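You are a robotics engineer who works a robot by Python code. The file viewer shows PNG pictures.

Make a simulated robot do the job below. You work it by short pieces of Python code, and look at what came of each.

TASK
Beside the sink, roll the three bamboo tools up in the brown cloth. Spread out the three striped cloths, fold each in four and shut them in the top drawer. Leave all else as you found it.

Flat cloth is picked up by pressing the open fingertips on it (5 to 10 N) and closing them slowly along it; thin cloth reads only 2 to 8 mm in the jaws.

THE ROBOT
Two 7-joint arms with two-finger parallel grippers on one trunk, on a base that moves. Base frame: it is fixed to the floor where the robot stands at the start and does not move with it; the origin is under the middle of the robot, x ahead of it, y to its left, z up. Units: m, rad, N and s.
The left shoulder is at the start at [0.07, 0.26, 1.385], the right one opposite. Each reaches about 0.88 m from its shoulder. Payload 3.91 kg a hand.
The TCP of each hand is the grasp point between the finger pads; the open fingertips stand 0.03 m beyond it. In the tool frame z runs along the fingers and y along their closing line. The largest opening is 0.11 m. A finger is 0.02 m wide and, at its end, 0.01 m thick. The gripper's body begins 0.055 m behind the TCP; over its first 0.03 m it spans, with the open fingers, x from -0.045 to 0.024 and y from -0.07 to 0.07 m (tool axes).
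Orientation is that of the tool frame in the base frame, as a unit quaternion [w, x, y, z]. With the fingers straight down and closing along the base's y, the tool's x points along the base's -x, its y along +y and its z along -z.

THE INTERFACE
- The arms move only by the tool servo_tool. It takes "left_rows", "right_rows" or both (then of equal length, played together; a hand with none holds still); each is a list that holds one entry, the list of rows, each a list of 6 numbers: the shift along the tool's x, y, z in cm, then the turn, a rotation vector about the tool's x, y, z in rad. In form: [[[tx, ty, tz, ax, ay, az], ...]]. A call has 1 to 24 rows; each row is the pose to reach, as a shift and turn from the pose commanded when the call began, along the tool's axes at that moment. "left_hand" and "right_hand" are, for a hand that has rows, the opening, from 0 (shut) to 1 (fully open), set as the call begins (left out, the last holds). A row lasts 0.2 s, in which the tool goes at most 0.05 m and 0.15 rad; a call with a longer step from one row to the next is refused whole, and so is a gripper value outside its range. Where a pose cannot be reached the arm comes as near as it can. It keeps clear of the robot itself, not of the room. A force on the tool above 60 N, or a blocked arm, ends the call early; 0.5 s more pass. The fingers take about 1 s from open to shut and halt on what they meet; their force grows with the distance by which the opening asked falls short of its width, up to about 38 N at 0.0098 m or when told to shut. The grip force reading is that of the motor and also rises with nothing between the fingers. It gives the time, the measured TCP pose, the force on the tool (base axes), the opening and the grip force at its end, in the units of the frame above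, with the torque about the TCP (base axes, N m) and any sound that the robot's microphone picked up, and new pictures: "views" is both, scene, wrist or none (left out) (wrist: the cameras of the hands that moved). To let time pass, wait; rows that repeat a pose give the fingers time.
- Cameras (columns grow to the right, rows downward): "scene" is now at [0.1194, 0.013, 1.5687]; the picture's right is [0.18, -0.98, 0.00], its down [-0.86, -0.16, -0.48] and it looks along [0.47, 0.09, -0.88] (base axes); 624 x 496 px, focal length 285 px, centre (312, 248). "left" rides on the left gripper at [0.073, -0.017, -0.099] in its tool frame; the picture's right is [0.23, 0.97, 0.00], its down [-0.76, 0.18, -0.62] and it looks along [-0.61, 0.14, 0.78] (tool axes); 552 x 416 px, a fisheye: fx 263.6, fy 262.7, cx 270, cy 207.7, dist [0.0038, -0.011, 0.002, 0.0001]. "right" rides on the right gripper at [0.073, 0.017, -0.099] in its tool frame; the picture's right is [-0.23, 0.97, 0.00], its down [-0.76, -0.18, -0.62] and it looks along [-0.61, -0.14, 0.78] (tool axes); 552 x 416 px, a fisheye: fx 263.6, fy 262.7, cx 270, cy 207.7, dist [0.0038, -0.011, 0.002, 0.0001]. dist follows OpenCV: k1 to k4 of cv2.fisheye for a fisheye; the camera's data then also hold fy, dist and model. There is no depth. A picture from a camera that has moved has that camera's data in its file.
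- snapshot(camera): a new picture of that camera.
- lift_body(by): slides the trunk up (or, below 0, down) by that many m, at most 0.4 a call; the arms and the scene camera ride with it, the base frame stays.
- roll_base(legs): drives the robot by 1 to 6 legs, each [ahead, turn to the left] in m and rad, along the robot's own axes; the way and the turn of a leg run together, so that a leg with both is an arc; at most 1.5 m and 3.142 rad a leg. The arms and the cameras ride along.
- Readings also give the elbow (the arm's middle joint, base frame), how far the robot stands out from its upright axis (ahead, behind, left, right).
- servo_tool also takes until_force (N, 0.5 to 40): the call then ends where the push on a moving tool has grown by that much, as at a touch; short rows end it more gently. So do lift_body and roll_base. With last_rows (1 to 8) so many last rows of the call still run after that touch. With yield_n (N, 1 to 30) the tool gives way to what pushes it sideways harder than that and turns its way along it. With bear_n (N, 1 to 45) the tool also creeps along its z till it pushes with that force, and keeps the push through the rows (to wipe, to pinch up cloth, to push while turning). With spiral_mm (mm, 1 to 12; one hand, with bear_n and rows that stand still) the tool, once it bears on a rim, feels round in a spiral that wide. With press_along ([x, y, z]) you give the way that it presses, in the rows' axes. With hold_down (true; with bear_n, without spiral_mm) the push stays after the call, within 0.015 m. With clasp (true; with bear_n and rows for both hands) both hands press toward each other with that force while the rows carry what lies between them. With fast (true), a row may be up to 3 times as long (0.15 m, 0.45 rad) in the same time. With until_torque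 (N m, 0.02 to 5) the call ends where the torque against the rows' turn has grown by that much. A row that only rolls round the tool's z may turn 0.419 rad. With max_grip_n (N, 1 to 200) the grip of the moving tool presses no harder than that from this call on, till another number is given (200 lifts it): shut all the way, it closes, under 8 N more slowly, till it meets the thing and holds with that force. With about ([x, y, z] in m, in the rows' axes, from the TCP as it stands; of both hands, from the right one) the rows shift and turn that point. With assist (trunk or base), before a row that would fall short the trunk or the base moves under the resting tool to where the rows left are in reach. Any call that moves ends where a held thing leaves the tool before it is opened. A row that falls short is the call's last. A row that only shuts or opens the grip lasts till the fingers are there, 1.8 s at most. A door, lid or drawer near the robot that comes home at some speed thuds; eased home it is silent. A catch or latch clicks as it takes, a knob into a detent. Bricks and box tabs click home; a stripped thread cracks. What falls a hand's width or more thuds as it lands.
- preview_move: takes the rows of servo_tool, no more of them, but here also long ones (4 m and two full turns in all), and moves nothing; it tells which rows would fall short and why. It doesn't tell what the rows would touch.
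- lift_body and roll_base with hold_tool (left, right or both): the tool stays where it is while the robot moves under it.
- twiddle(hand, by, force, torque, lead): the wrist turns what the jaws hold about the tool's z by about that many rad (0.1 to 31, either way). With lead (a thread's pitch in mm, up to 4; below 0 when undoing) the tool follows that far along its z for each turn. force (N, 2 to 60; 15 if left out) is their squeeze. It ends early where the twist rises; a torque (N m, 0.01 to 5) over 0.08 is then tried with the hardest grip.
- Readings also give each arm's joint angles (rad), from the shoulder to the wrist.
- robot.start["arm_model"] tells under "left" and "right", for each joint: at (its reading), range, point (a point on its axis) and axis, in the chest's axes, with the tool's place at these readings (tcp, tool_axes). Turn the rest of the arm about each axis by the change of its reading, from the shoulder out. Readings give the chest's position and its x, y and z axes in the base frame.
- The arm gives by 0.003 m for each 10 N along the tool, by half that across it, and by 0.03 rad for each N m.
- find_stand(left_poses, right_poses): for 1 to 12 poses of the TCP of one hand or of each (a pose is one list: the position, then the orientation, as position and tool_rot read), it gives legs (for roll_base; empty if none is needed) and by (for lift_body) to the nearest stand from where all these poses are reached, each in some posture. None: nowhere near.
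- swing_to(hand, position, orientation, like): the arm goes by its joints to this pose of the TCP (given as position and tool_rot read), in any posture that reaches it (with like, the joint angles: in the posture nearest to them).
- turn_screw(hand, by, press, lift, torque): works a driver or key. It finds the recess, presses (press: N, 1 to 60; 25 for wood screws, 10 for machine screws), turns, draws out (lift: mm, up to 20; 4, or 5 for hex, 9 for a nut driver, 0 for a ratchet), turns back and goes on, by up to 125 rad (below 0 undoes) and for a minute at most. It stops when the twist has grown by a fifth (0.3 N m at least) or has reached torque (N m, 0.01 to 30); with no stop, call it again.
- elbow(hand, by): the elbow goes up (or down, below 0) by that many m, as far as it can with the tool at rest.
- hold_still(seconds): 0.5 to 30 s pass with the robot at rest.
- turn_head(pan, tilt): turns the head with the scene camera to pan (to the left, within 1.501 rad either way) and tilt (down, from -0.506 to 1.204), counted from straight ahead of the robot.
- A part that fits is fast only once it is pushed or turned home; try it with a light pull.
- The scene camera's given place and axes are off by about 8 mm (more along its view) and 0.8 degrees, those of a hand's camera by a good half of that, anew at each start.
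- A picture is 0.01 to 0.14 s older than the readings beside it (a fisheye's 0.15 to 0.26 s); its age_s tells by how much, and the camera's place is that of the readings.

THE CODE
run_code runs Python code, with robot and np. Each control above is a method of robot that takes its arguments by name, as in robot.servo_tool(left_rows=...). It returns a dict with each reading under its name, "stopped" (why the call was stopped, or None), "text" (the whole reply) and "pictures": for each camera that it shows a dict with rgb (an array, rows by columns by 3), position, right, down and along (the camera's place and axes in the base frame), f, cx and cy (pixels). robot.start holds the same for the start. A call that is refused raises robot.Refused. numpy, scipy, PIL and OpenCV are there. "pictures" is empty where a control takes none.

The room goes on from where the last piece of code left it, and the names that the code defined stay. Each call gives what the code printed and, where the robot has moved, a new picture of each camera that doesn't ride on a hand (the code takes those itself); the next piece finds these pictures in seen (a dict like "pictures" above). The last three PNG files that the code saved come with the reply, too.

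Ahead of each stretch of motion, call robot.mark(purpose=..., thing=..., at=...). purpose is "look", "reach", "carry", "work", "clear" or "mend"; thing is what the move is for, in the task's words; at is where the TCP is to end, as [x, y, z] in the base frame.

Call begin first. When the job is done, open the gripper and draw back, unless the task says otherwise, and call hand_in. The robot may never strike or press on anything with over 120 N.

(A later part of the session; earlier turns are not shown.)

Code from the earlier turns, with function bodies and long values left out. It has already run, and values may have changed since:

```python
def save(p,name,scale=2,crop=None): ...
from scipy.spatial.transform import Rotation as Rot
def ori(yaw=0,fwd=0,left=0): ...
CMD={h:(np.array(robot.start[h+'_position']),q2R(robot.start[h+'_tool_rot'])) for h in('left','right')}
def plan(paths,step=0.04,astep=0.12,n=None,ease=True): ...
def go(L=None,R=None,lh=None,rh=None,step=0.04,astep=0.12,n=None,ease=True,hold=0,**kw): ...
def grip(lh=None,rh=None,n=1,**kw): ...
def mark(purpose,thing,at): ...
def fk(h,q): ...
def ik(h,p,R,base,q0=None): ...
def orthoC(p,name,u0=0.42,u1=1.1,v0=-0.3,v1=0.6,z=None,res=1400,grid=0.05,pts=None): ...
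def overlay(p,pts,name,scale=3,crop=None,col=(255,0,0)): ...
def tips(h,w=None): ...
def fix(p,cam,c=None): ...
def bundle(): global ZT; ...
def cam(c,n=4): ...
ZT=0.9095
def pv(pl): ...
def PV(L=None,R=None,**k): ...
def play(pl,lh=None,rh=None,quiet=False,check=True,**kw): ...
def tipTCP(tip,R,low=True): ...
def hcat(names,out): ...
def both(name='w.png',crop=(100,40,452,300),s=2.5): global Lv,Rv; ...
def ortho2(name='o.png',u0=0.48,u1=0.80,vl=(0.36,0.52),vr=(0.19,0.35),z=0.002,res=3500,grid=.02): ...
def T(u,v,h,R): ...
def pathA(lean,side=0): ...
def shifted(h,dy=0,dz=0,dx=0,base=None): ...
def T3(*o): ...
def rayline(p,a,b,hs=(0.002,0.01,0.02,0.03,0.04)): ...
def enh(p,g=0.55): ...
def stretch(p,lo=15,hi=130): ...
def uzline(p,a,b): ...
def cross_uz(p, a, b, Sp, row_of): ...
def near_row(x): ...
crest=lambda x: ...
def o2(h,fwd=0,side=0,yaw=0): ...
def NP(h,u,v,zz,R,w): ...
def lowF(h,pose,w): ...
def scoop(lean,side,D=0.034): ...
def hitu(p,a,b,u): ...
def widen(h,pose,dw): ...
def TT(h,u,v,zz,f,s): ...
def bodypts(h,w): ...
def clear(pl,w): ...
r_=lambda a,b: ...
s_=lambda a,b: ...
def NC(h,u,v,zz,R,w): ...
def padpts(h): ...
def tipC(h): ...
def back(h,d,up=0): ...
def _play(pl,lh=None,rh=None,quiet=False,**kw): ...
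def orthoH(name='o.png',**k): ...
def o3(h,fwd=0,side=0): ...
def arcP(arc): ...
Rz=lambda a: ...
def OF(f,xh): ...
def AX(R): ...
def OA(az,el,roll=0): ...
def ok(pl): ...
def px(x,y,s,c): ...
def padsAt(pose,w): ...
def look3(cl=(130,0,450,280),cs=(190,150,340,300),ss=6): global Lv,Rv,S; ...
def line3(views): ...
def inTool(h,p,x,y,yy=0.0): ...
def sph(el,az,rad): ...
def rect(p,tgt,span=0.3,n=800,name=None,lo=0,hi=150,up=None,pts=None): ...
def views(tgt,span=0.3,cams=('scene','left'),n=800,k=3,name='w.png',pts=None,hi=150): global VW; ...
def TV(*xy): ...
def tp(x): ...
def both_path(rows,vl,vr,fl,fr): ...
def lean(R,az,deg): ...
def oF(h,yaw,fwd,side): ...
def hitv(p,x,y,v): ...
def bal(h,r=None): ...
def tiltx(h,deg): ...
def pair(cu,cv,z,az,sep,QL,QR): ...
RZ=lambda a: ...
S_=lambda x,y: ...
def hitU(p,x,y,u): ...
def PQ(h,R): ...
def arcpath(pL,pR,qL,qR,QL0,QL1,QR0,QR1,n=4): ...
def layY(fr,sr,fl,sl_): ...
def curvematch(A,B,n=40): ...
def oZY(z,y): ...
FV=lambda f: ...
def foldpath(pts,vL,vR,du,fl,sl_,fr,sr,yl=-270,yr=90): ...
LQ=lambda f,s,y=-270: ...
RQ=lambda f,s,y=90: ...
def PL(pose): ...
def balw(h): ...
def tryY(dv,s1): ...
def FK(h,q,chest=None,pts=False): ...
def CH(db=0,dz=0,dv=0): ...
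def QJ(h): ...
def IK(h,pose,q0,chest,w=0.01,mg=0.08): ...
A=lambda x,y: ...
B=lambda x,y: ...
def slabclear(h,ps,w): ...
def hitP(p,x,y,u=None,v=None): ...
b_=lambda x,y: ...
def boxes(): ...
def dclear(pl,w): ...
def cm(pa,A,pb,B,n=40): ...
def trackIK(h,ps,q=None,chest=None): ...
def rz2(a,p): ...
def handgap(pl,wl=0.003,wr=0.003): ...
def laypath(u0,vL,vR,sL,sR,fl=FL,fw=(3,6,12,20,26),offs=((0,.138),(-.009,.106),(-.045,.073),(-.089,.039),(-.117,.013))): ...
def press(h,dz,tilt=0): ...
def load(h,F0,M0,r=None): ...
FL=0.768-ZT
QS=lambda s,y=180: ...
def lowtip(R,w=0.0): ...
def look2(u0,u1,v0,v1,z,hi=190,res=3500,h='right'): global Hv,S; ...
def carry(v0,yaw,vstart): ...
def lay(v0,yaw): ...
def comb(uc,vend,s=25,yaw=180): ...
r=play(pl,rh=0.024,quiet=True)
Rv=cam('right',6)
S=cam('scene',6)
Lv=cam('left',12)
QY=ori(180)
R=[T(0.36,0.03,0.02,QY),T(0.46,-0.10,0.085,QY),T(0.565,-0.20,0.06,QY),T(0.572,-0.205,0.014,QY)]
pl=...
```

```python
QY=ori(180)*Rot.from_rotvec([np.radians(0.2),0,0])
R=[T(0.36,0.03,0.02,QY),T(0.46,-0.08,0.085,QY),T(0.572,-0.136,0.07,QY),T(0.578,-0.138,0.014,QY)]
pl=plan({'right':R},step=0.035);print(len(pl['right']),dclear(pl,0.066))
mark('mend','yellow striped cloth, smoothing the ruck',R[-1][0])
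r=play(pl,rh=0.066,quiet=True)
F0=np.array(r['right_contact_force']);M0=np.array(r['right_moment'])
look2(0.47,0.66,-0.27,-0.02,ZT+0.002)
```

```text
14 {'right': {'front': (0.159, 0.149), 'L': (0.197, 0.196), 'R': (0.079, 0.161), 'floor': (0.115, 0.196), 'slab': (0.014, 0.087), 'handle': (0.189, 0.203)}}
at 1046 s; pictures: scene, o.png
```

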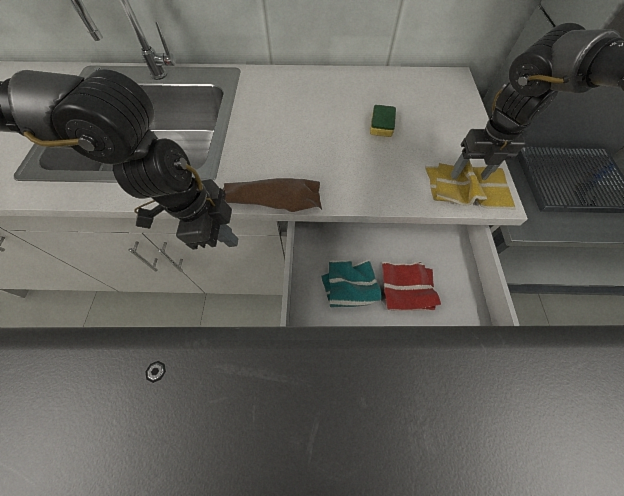

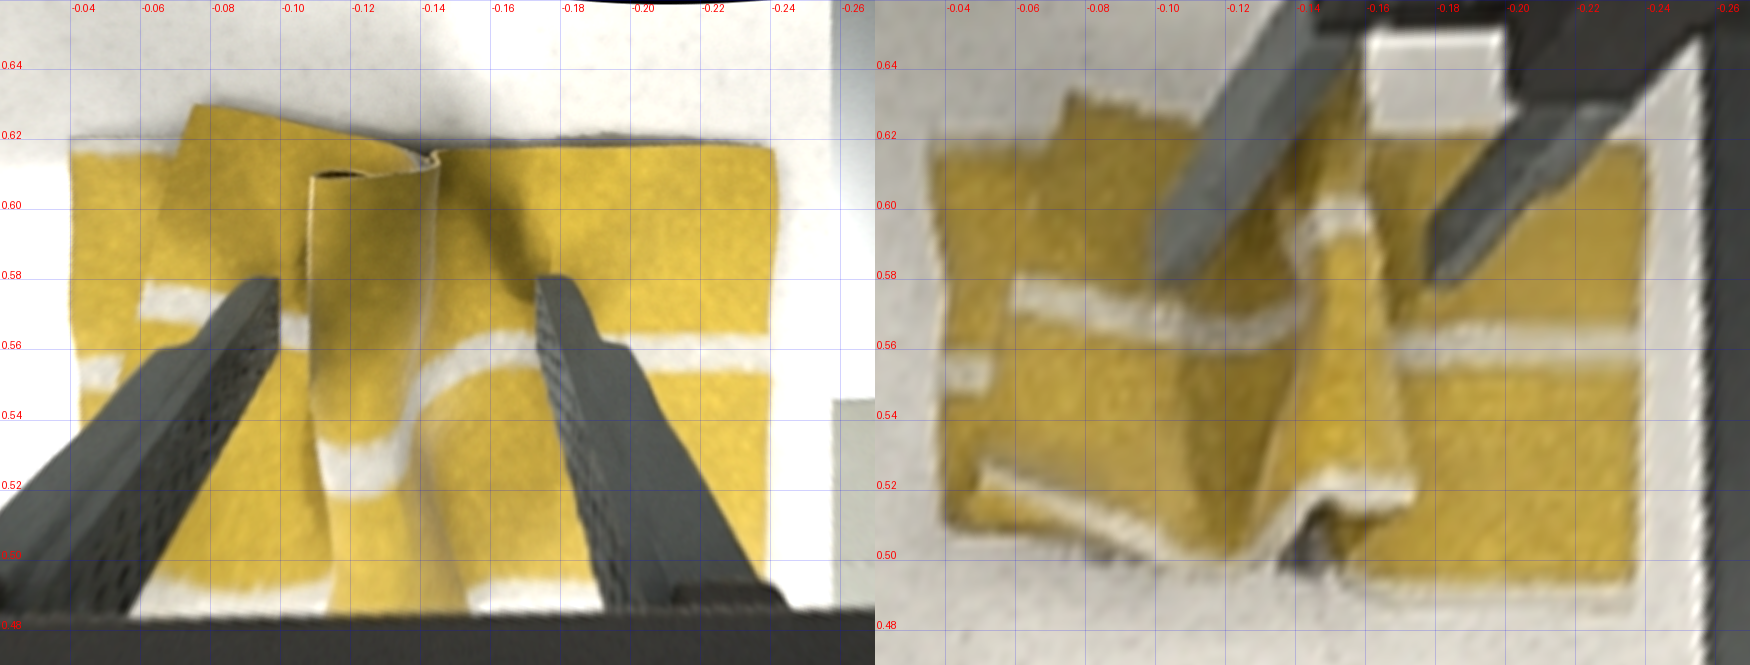

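```python
r=play({'right':[T(0.578,-0.136,hh,QY) for hh in (0.007,0.003,0.0012,0.0012)]},quiet=True,check=False);print(load('right',F0,M0))
r=play({'right':[T(0.578,v,0.0012,QY) for v in (-0.128,-0.119,-0.114,-0.114,-0.114)]},rh=0.11,quiet=True,check=False);print(load('right',F0,M0))
look2(0.47,0.66,-0.26,0.02,ZT+0.002,res=3100)
```

```text
{'Fz': 3.4, 'bal': 0.1, 'F': array([0.7, 0.1, 3.4]), 'w': 0.0665}
{'Fz': 3.5, 'bal': -0.1, 'F': array([-0.4, -1.2,  3.5]), 'w': 0.1098}
at 1048 s; pictures: scene, o.png
```

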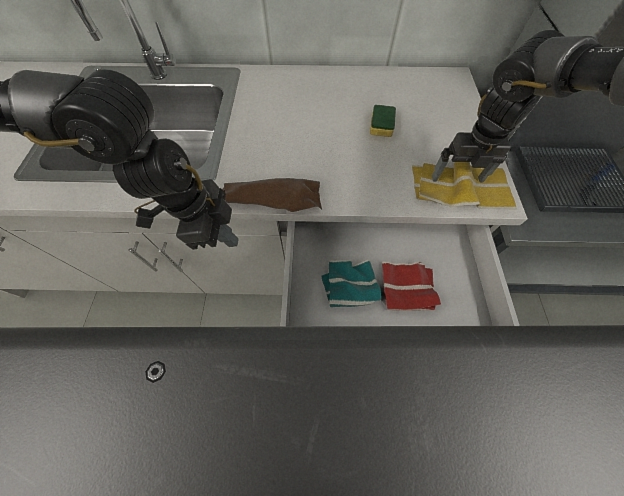

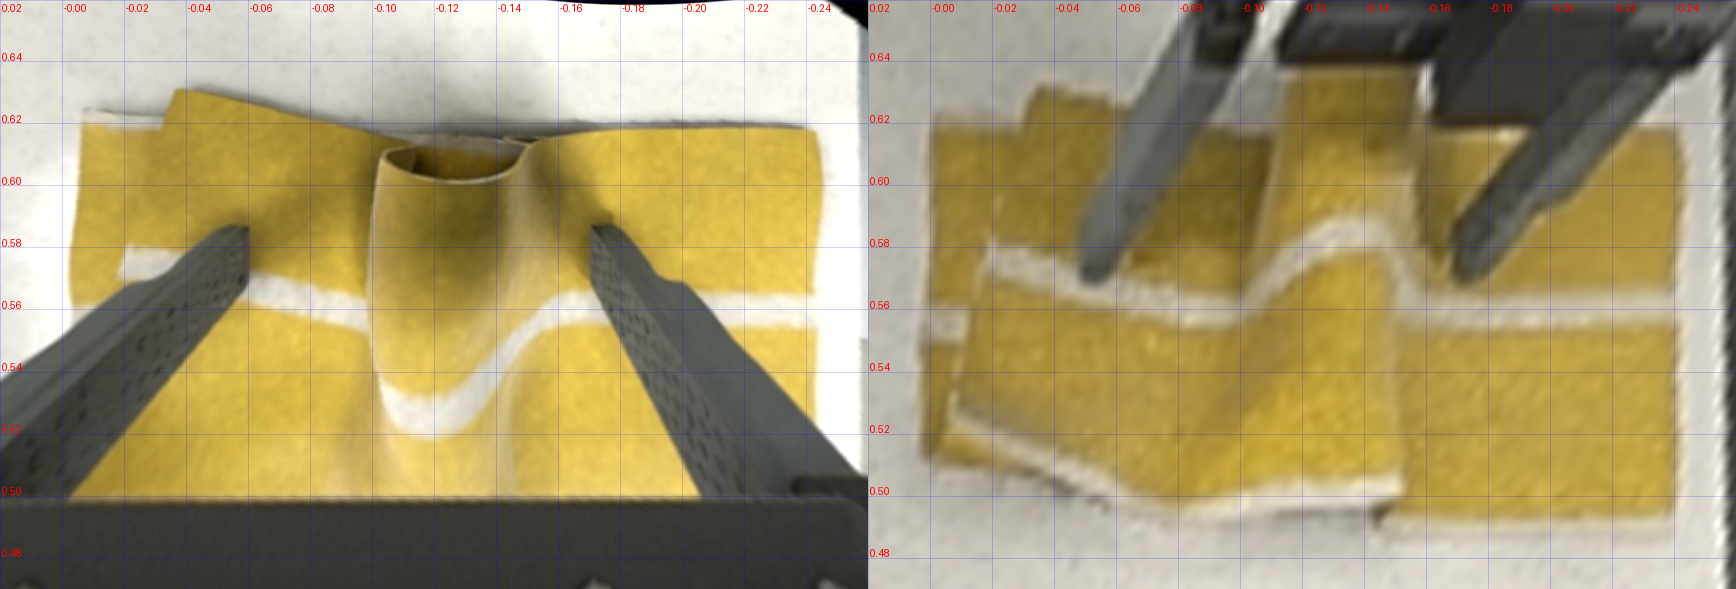

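```python
QY=ori(180)*Rot.from_rotvec([np.radians(0.45),0,0])
r=play({'right':[T(0.580,-0.114,0.008,QY)]},quiet=True,check=False)
r=play({'right':[T(0.584,-0.119,0.011,QY),T(0.588,-0.124,0.011,QY),T(0.588,-0.125,0.010,QY),T(0.588,-0.125,0.008,QY)]},rh=0.056,quiet=True,check=False)
r=play({'right':[T(0.588,-0.125,hh,QY) for hh in (0.003,0.001,0.001)]},quiet=True,check=False);print(load('right',F0,M0))
r=play({'right':[T(0.588,v,0.001,QY) for v in (-0.117,-0.107,-0.099,-0.098,-0.098)]},rh=0.11,quiet=True,check=False);print(load('right',F0,M0))
look2(0.47,0.66,-0.26,0.04,ZT+0.002,res=2900)
```

```text
{'Fz': 4.7, 'bal': 0.58, 'F': array([ 0.9, -0.5,  4.7]), 'w': 0.0562}
{'Fz': 4.1, 'bal': 0.57, 'F': array([-0.4, -1.4,  4.1]), 'w': 0.1098}
at 1052 s; pictures: scene, o.png
```

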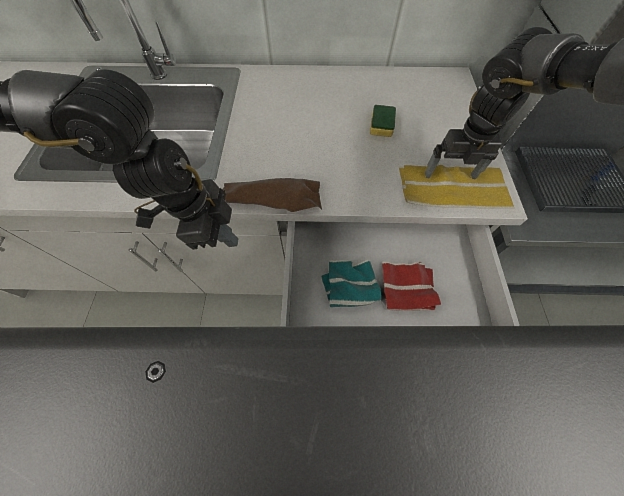

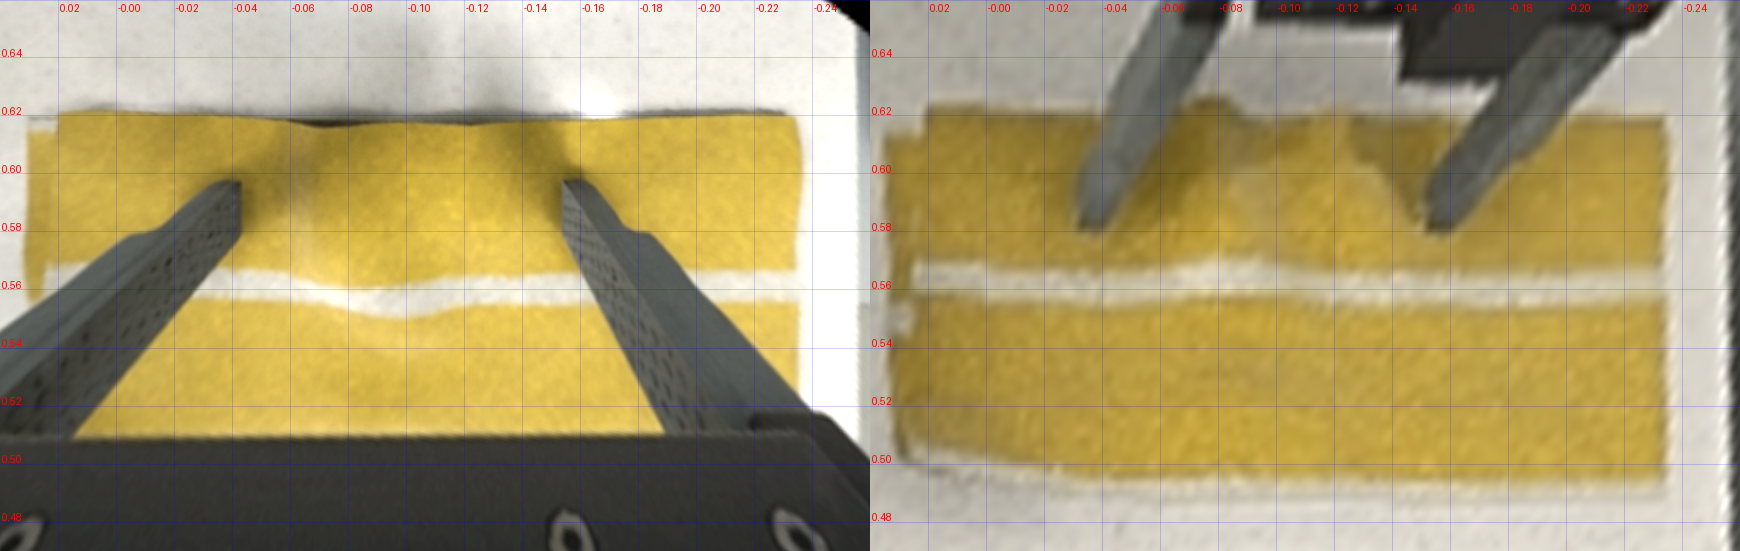

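```python
QY=ori(180)
mark('reach','yellow striped cloth, middle of the strip',T(0.559,-0.102,0,QY)[0])
r=play({'right':[T(0.586,-0.098,0.009,QY)]},quiet=True,check=False)
r=play({'right':[T(0.576,-0.100,0.013,QY),T(0.564,-0.102,0.013,QY),T(0.559,-0.102,0.010,QY),T(0.559,-0.102,0.007,QY)]},rh=0.082,quiet=True,check=False)
F0=np.array(r['right_contact_force']);M0=np.array(r['right_moment'])
r=play({'right':[T(0.559,-0.102,hh,QY) for hh in (0.003,0.001,0.0002,0.0002)]},quiet=True,check=False);ld=load('right',F0,M0);print(ld)
if 4<ld['Fz']<11 and abs(ld['bal'])<0.6:
    mark('work','yellow striped cloth, second fold',CMD['right'][0])
    r=grip(rh=0.0,n=16,check=False,max_grip_n=7.5,quiet=True);print(load('right',F0,M0),r['right_grasp_force'])
    look2(0.46,0.66,-0.24,0.04,ZT+0.002,res=3100)
```

```text
{'Fz': 5.4, 'bal': -0.05, 'F': array([-0.4, -0.7,  5.4]), 'w': 0.0821}
{'Fz': 4.8, 'bal': 0.13, 'F': array([-0.3,  0.5,  4.8]), 'w': 0.0046} 8.4
at 1063 s; pictures: scene, o.png
```

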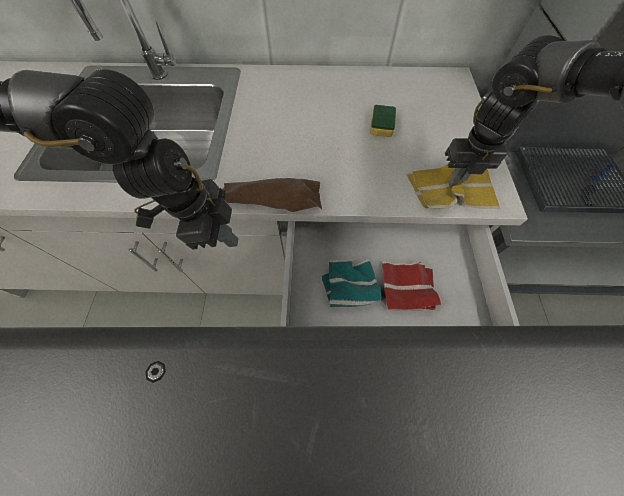

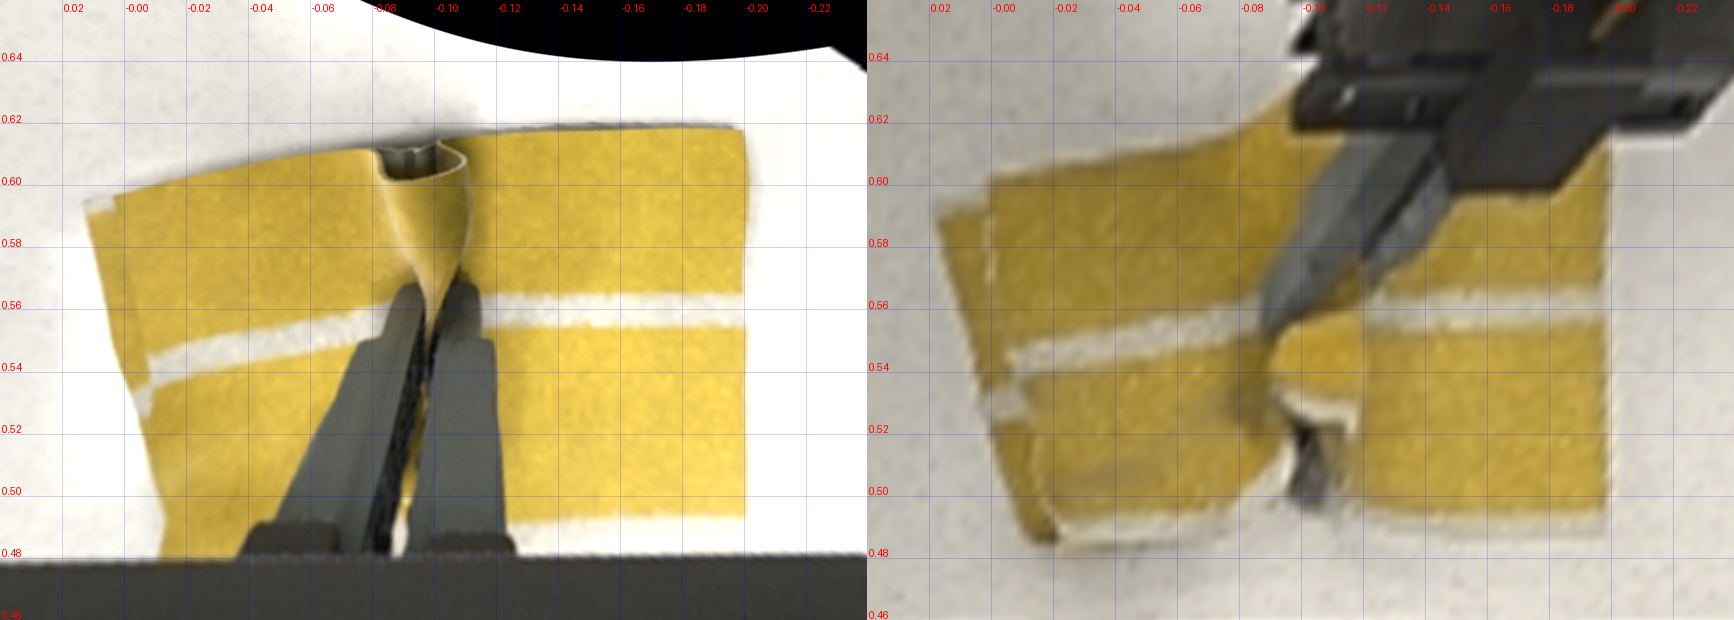

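```python
mark('mend','yellow striped cloth, left half swung askew',CMD['right'][0])
r=grip(rh=0.086,n=4,check=False,max_grip_n=7.5,quiet=True);print(load('right',F0,M0),r['right_grasp_force'])
look2(0.46,0.66,-0.25,0.05,ZT+0.002,res=2900)
```

```text
{'Fz': 0.5, 'bal': 0.86, 'F': array([-0.3,  0. ,  0.5]), 'w': 0.0859} 0.1
at 1065 s; pictures: scene, o.png
```

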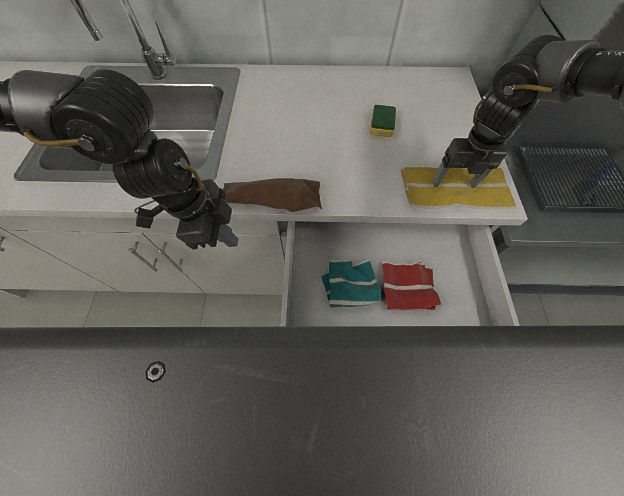

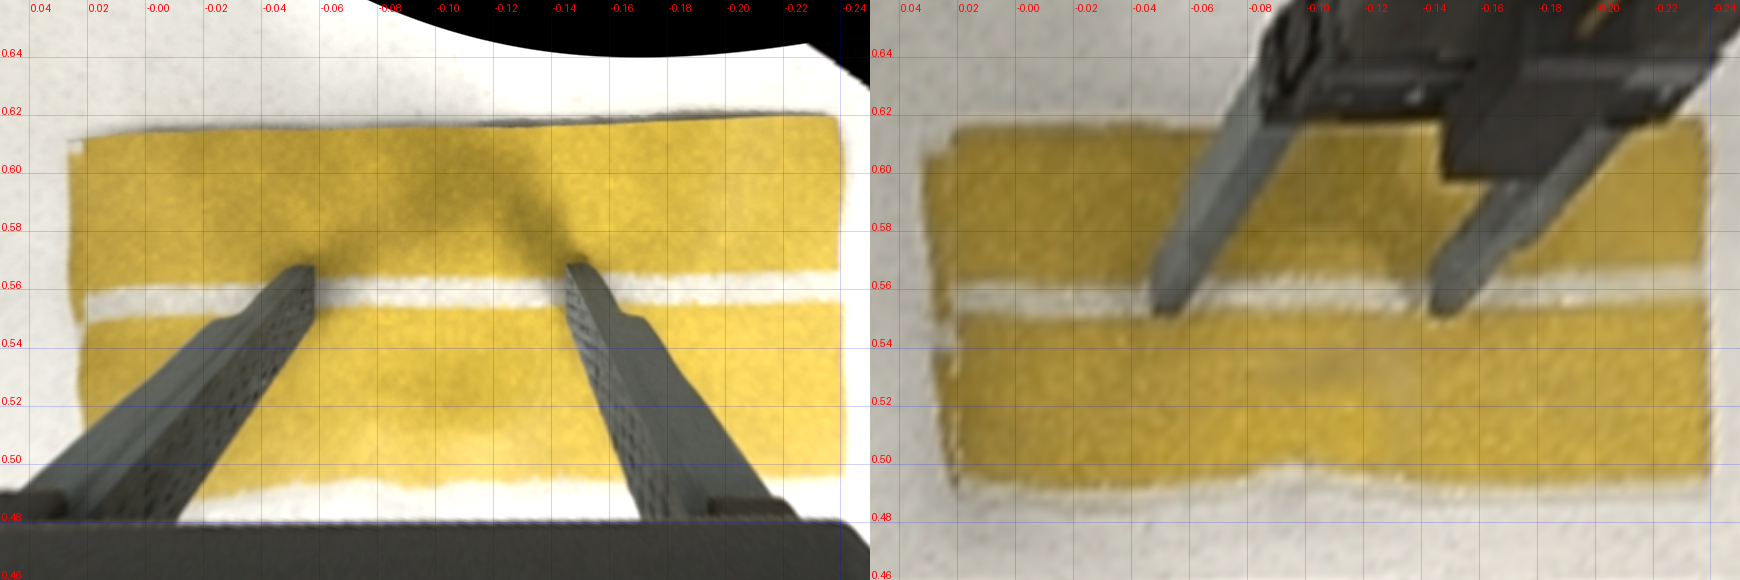

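```python
QY=ori(181.5)
r=play({'right':[T(0.559,-0.103,0.006,QY),T(0.560,-0.1075,0.006,QY)]+[T(0.560,-0.1075,hh,QY) for hh in (0.002,0.0,-0.0003,-0.0003)]},quiet=True,check=False);ld=load('right',F0,M0);print(ld)
if 4<ld['Fz']<11 and abs(ld['bal'])<0.6:
    mark('work','yellow striped cloth, second fold',CMD['right'][0])
    r=grip(rh=0.024,n=12,check=False,max_grip_n=7.5,quiet=True);print(load('right',F0,M0),r['right_grasp_force'])
    look2(0.46,0.66,-0.24,0.04,ZT+0.002,res=3100)
```

```text
{'Fz': 6.1, 'bal': 0.18, 'F': array([-0.7, -0.3,  6.1]), 'w': 0.0859}
{'Fz': 6.5, 'bal': -0.13, 'F': array([-0.5, -0.2,  6.5]), 'w': 0.022} 1.2
at 1074 s; pictures: scene, o.png
```

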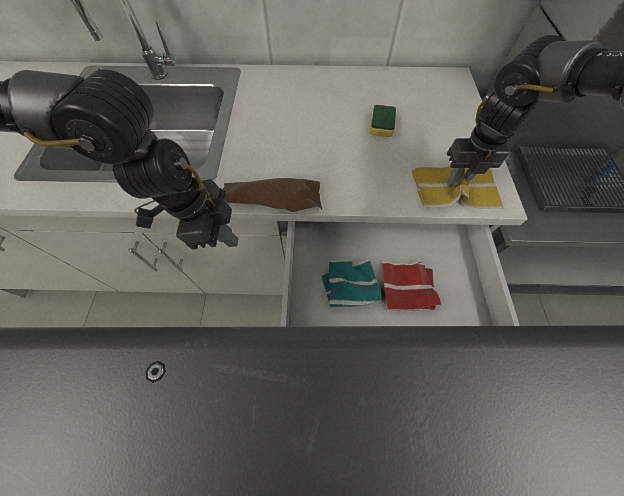

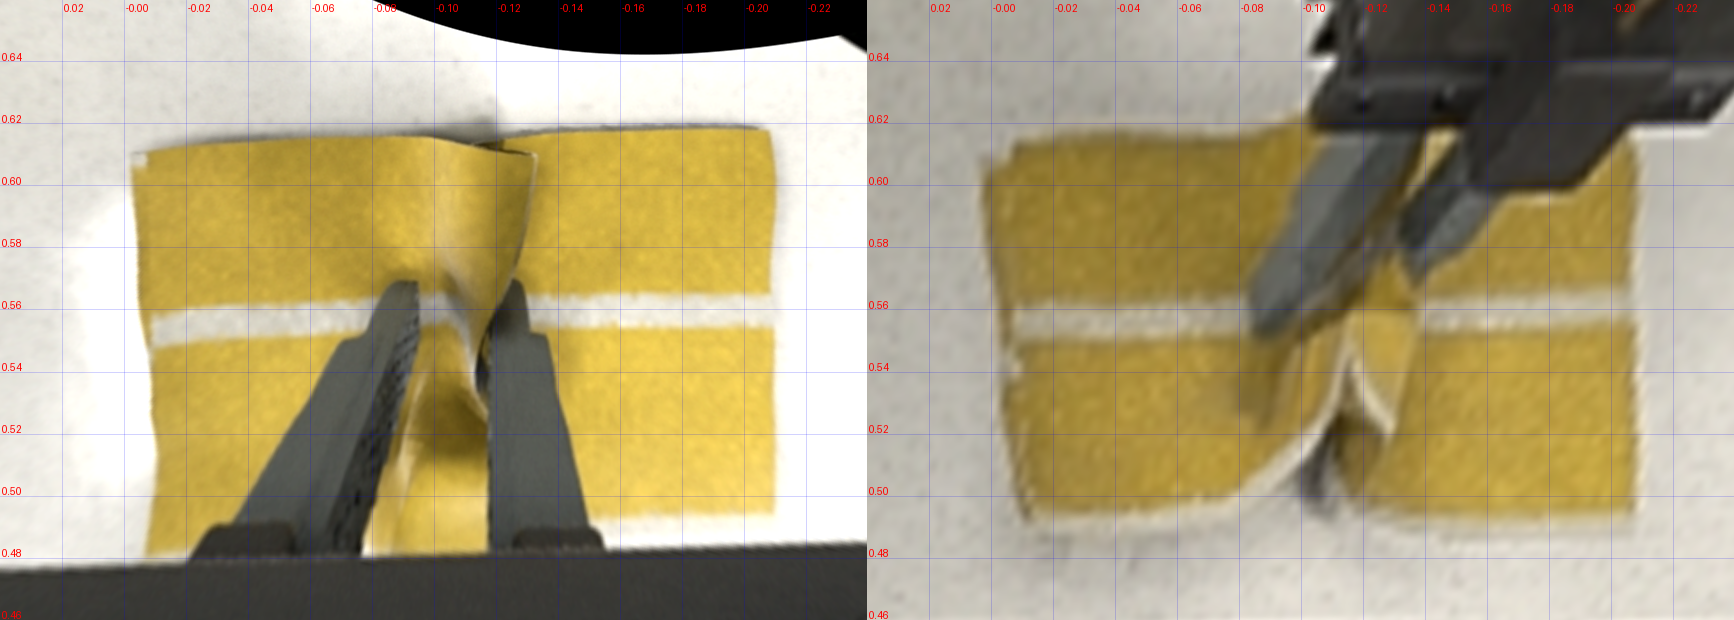

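```python
r=grip(rh=0.0,n=7,check=False,max_grip_n=7.5,quiet=True);print(load('right',F0,M0),r['right_grasp_force'])
look2(0.46,0.66,-0.24,0.04,ZT+0.002,res=3100)
```

```text
{'Fz': 6.6, 'bal': -0.86, 'F': array([-0.3, -0.8,  6.6]), 'w': 0.0046} 8.9
at 1077 s; pictures: scene, o.png
```

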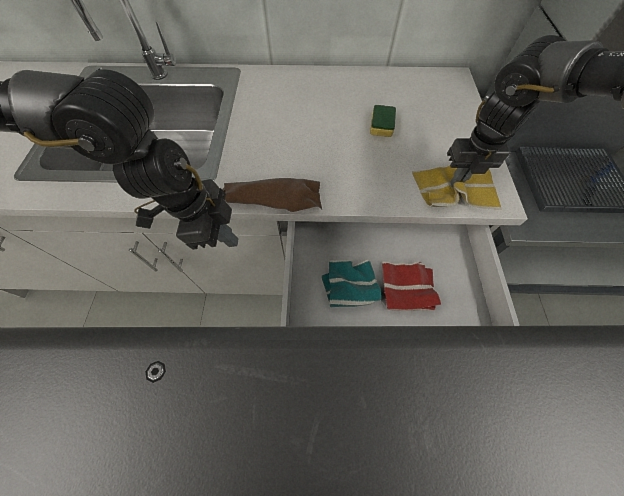

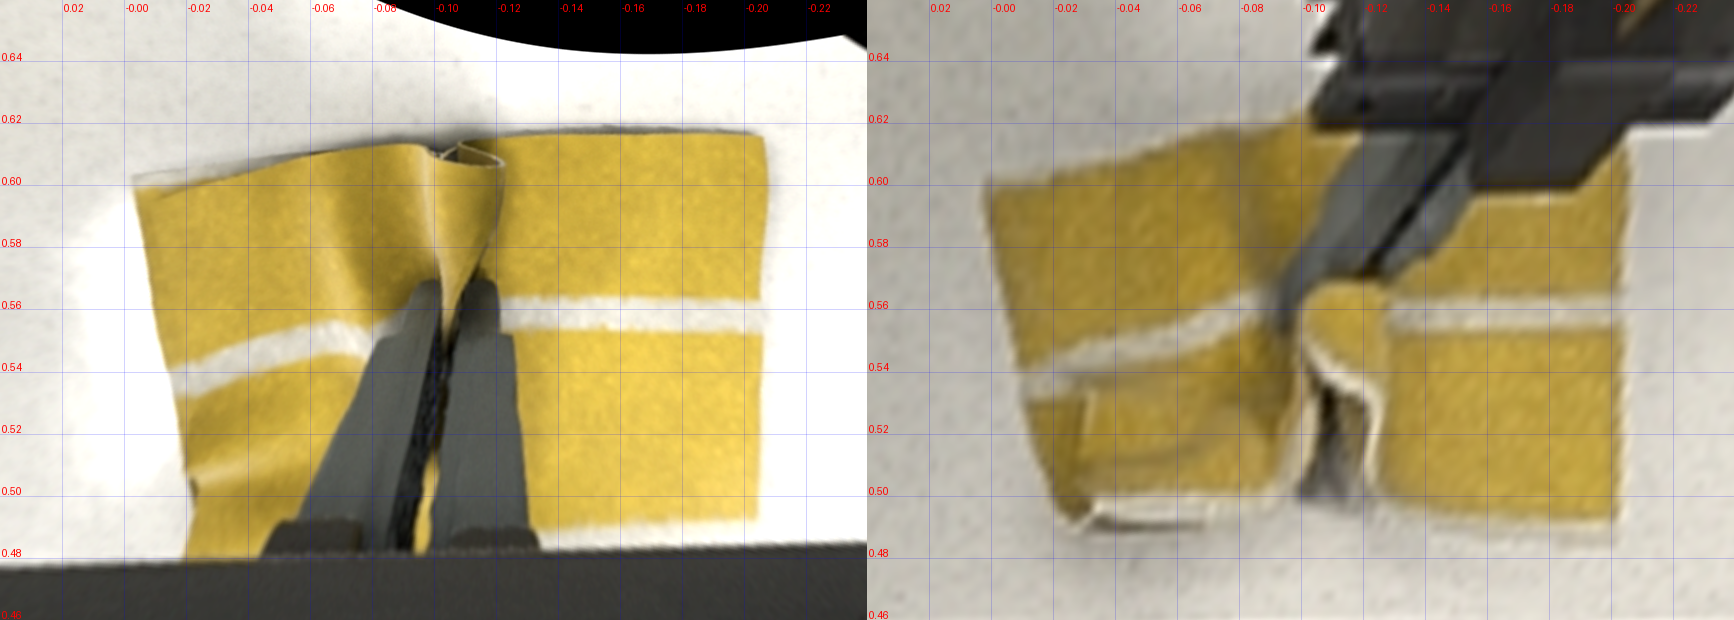

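```python
r=grip(rh=0.0,n=2,check=False,max_grip_n=22,quiet=True);print(r['right_grip_width'],r['right_grasp_force'])
r=play(plan({'right':[T(0.56,-0.1075,0.065,QY)]},step=0.014),check=False,quiet=True);print(r['right_grip_width'],r['right_grasp_force'])
look2(0.46,0.66,-0.24,0.04,ZT+0.002,res=3100)
```

```text
0.0038 20.7
0.0038 20.4
at 1079 s; pictures: scene, o.png
```

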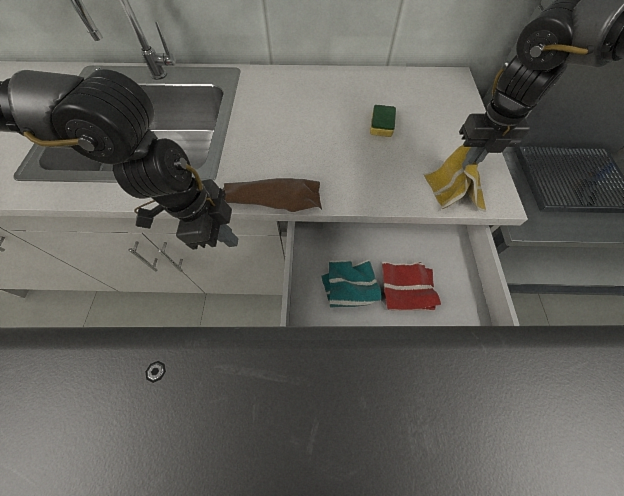

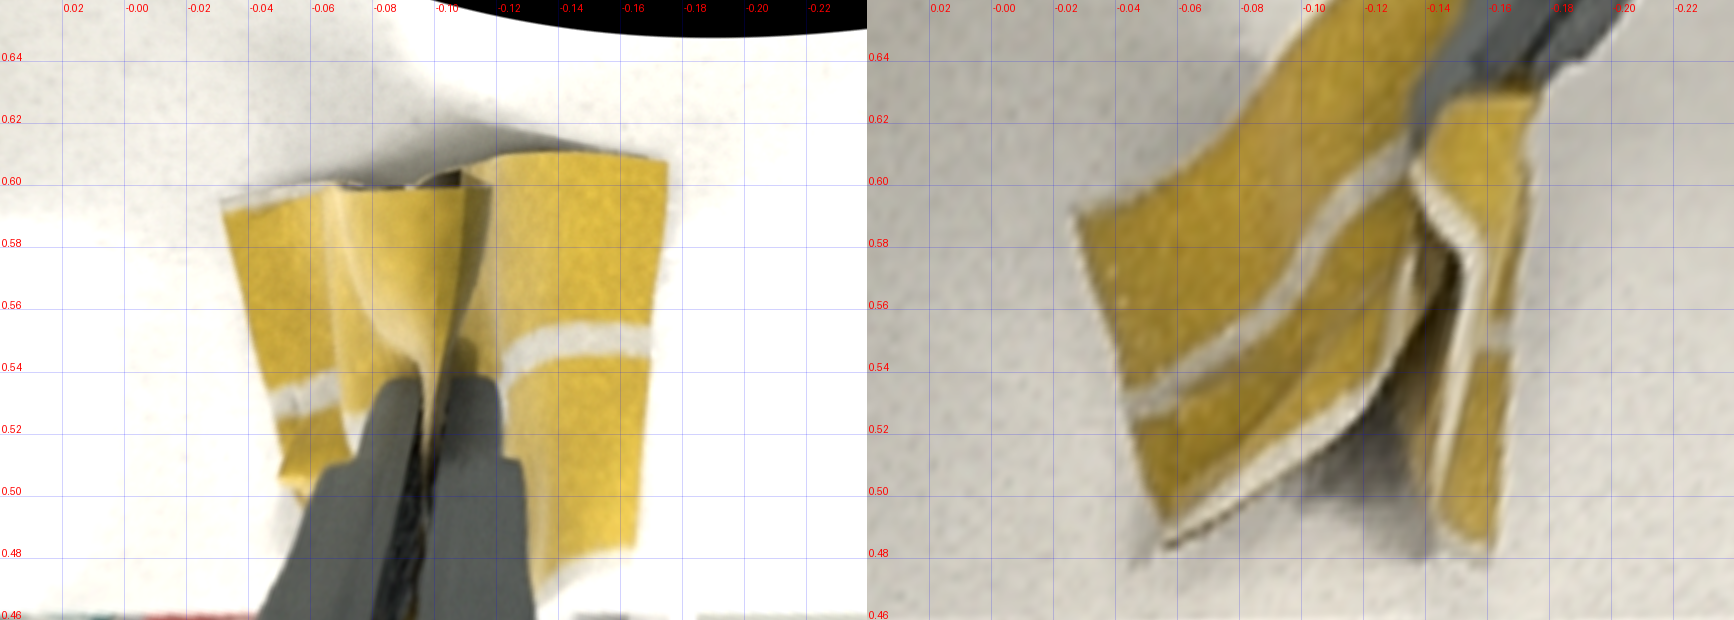

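```python
QF=lambda s,f,y=180:QS(s,y) if f==0 else lean(FV(f)*ori(y),90,s)
up=[T(0.555,-0.11,0.115,QF(0,2)),T(0.49,-0.16,0.135,QF(0,5)),T(0.39,-0.23,0.115,QF(0,7)),T(0.342,-0.247,0.05,QF(-3,7)),T(0.338,-0.246,FL+0.128,QF(-8,7))]
pl=plan({'right':up},step=0.026,astep=0.11);print(len(pl['right']),dclear(pl,0.004))
mark('carry','yellow striped cloth',pl['right'][-1][0])
r=play(pl,quiet=True);print(r['right_grip_width'])
views((0.335,-0.24,FL+0.08),0.22,cams=('scene','right'),n=880,k=6,hi=190)
```

```text
17 {'right': {'front': (0.16, 0.145), 'L': (0.437, 0.421), 'R': (0.054, 0.121), 'floor': (0.138, 0.202), 'slab': (0.081, 0.115), 'handle': (0.273, 0.237)}}
0.0038
at 1084 s; pictures: scene, w.png
```

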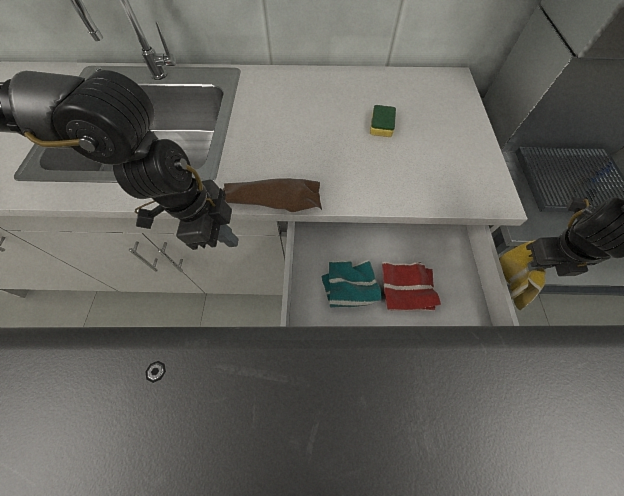

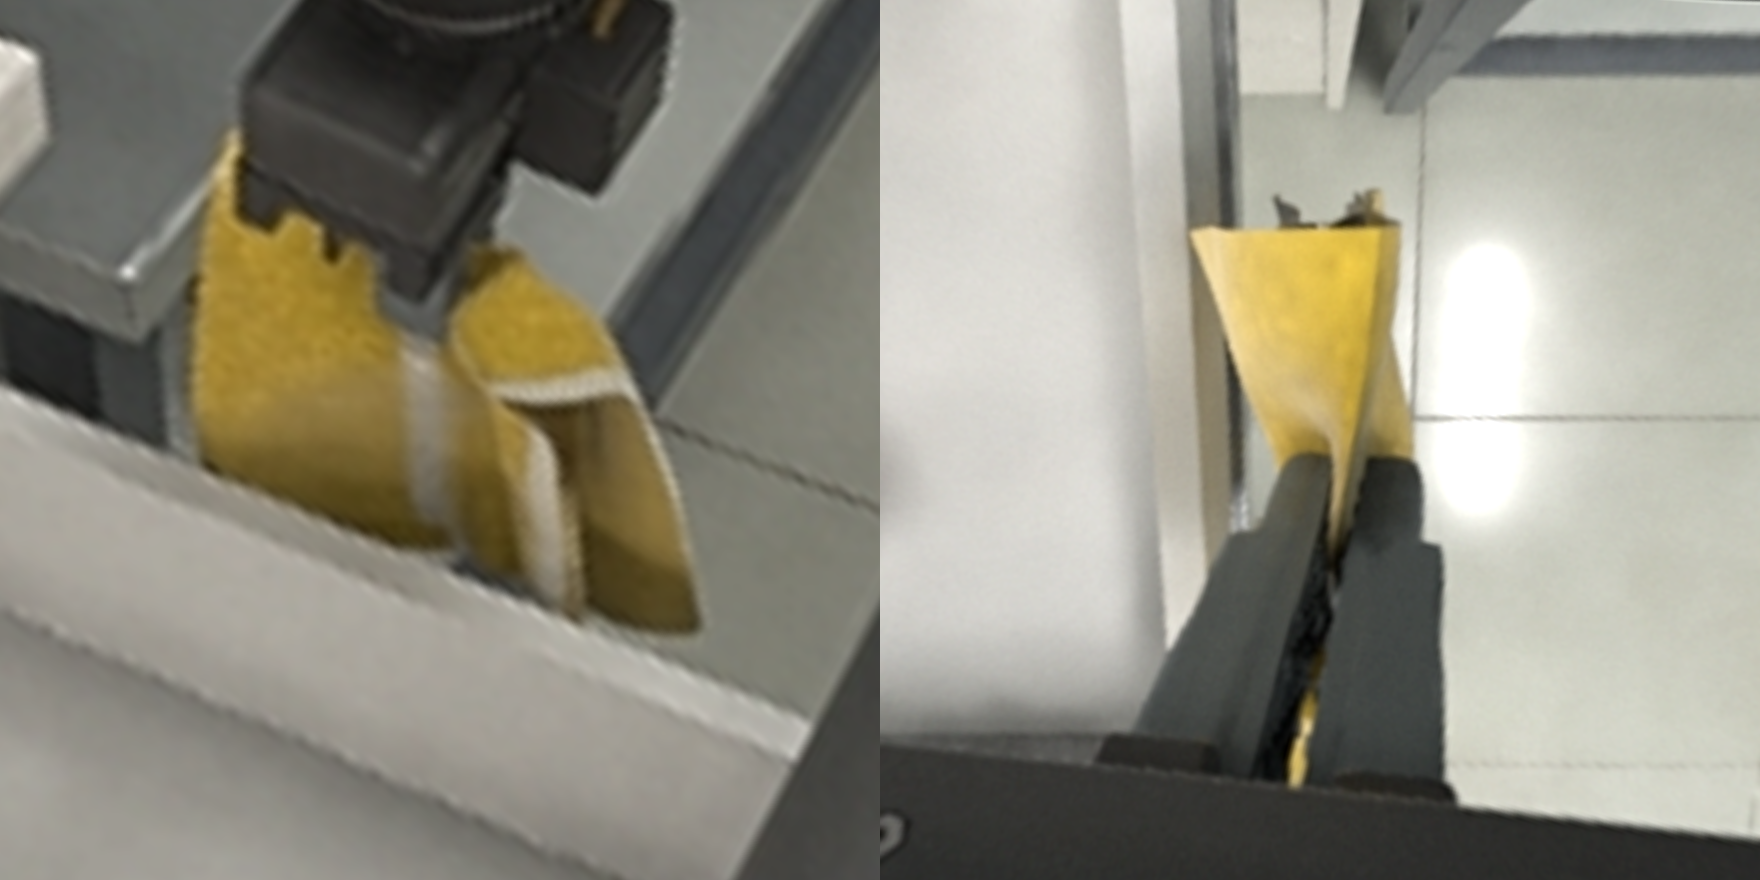

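```python
PW=[(-0.228,0.108,14),(-0.205,0.100,22),(-0.178,0.090,25),(-0.152,0.074,27),(-0.127,0.057,29),(-0.107,0.041,31),(-0.094,0.027,33),(-0.087,0.018,35)]
Wp=[T(0.338,v,FL+hh,QF(-a,6)) for v,hh,a in PW]
mark('work','yellow striped cloth, second fold',Wp[-1][0])
pl=plan({'right':Wp[:5]},step=0.014,astep=0.08);print(len(pl['right']),dclear(plan({'right':Wp}),0.004))
r=play(pl,quiet=True);print(r['right_grip_width'],r['right_contact_force'])
views((0.335,-0.165,FL+0.06),0.22,cams=('scene','right'),n=880,k=6,hi=190)
```

```text
12 {'right': {'front': (0.151, 0.105), 'L': (0.339, 0.241), 'R': (0.015, 0.093), 'floor': (0.018, 0.049), 'slab': (0.109, 0.033), 'handle': (0.171, 0.133)}}
0.0038 [1.4, 1.7, 0.2]
at 1086 s; pictures: scene, w.png
```

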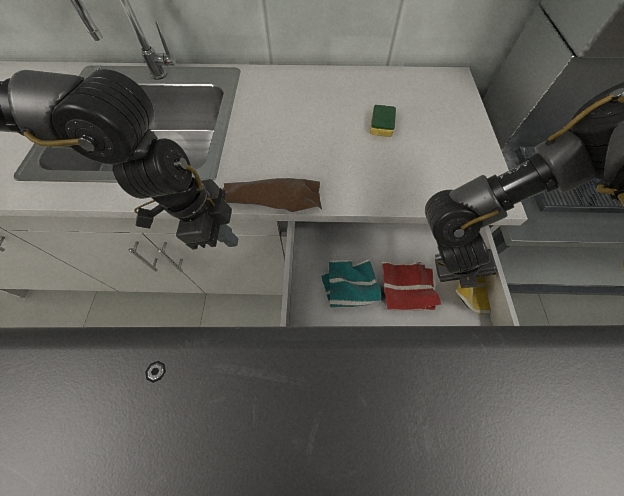

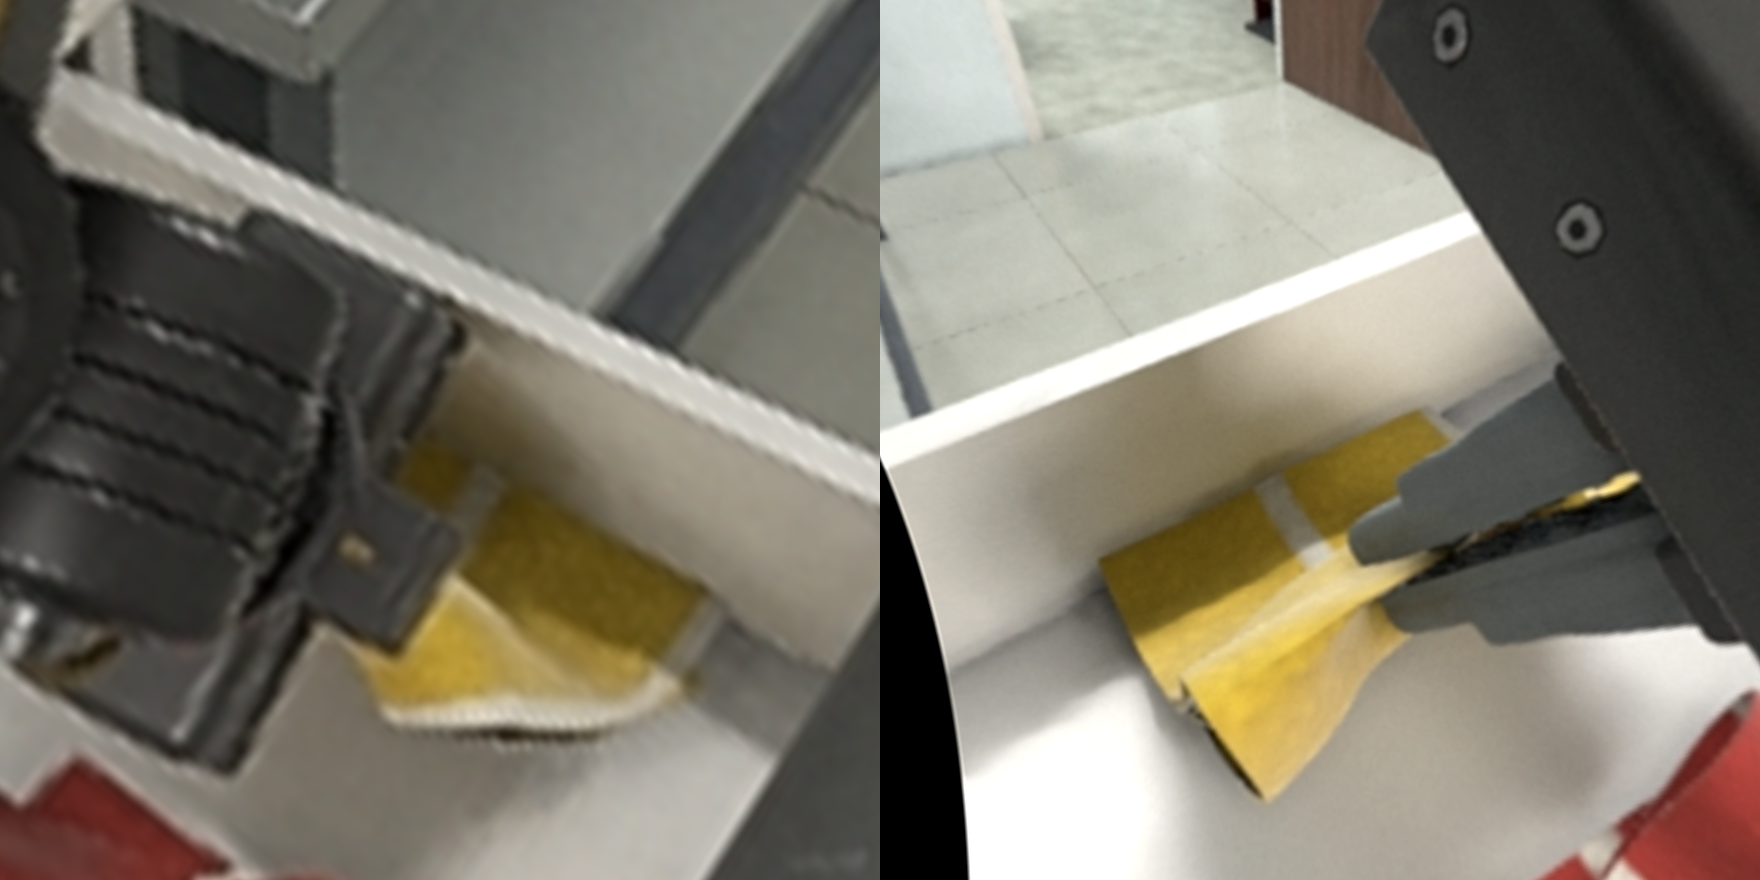

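```python
PW=[(-0.105,0.046,31),(-0.090,0.032,33),(-0.082,0.021,35)]
Wp=[T(0.338,v,FL+hh,QF(-a,6)) for v,hh,a in PW]
pl=plan({'right':Wp},step=0.012,astep=0.08)
r=play(pl,quiet=True);print(r['right_grip_width'],r['right_contact_force'])
views((0.335,-0.125,FL+0.015),0.22,cams=('scene','right'),n=880,k=6,hi=190)
```

```text
0.0038 [1.6, 1.7, 0.5]
at 1088 s; pictures: scene, w.png
```

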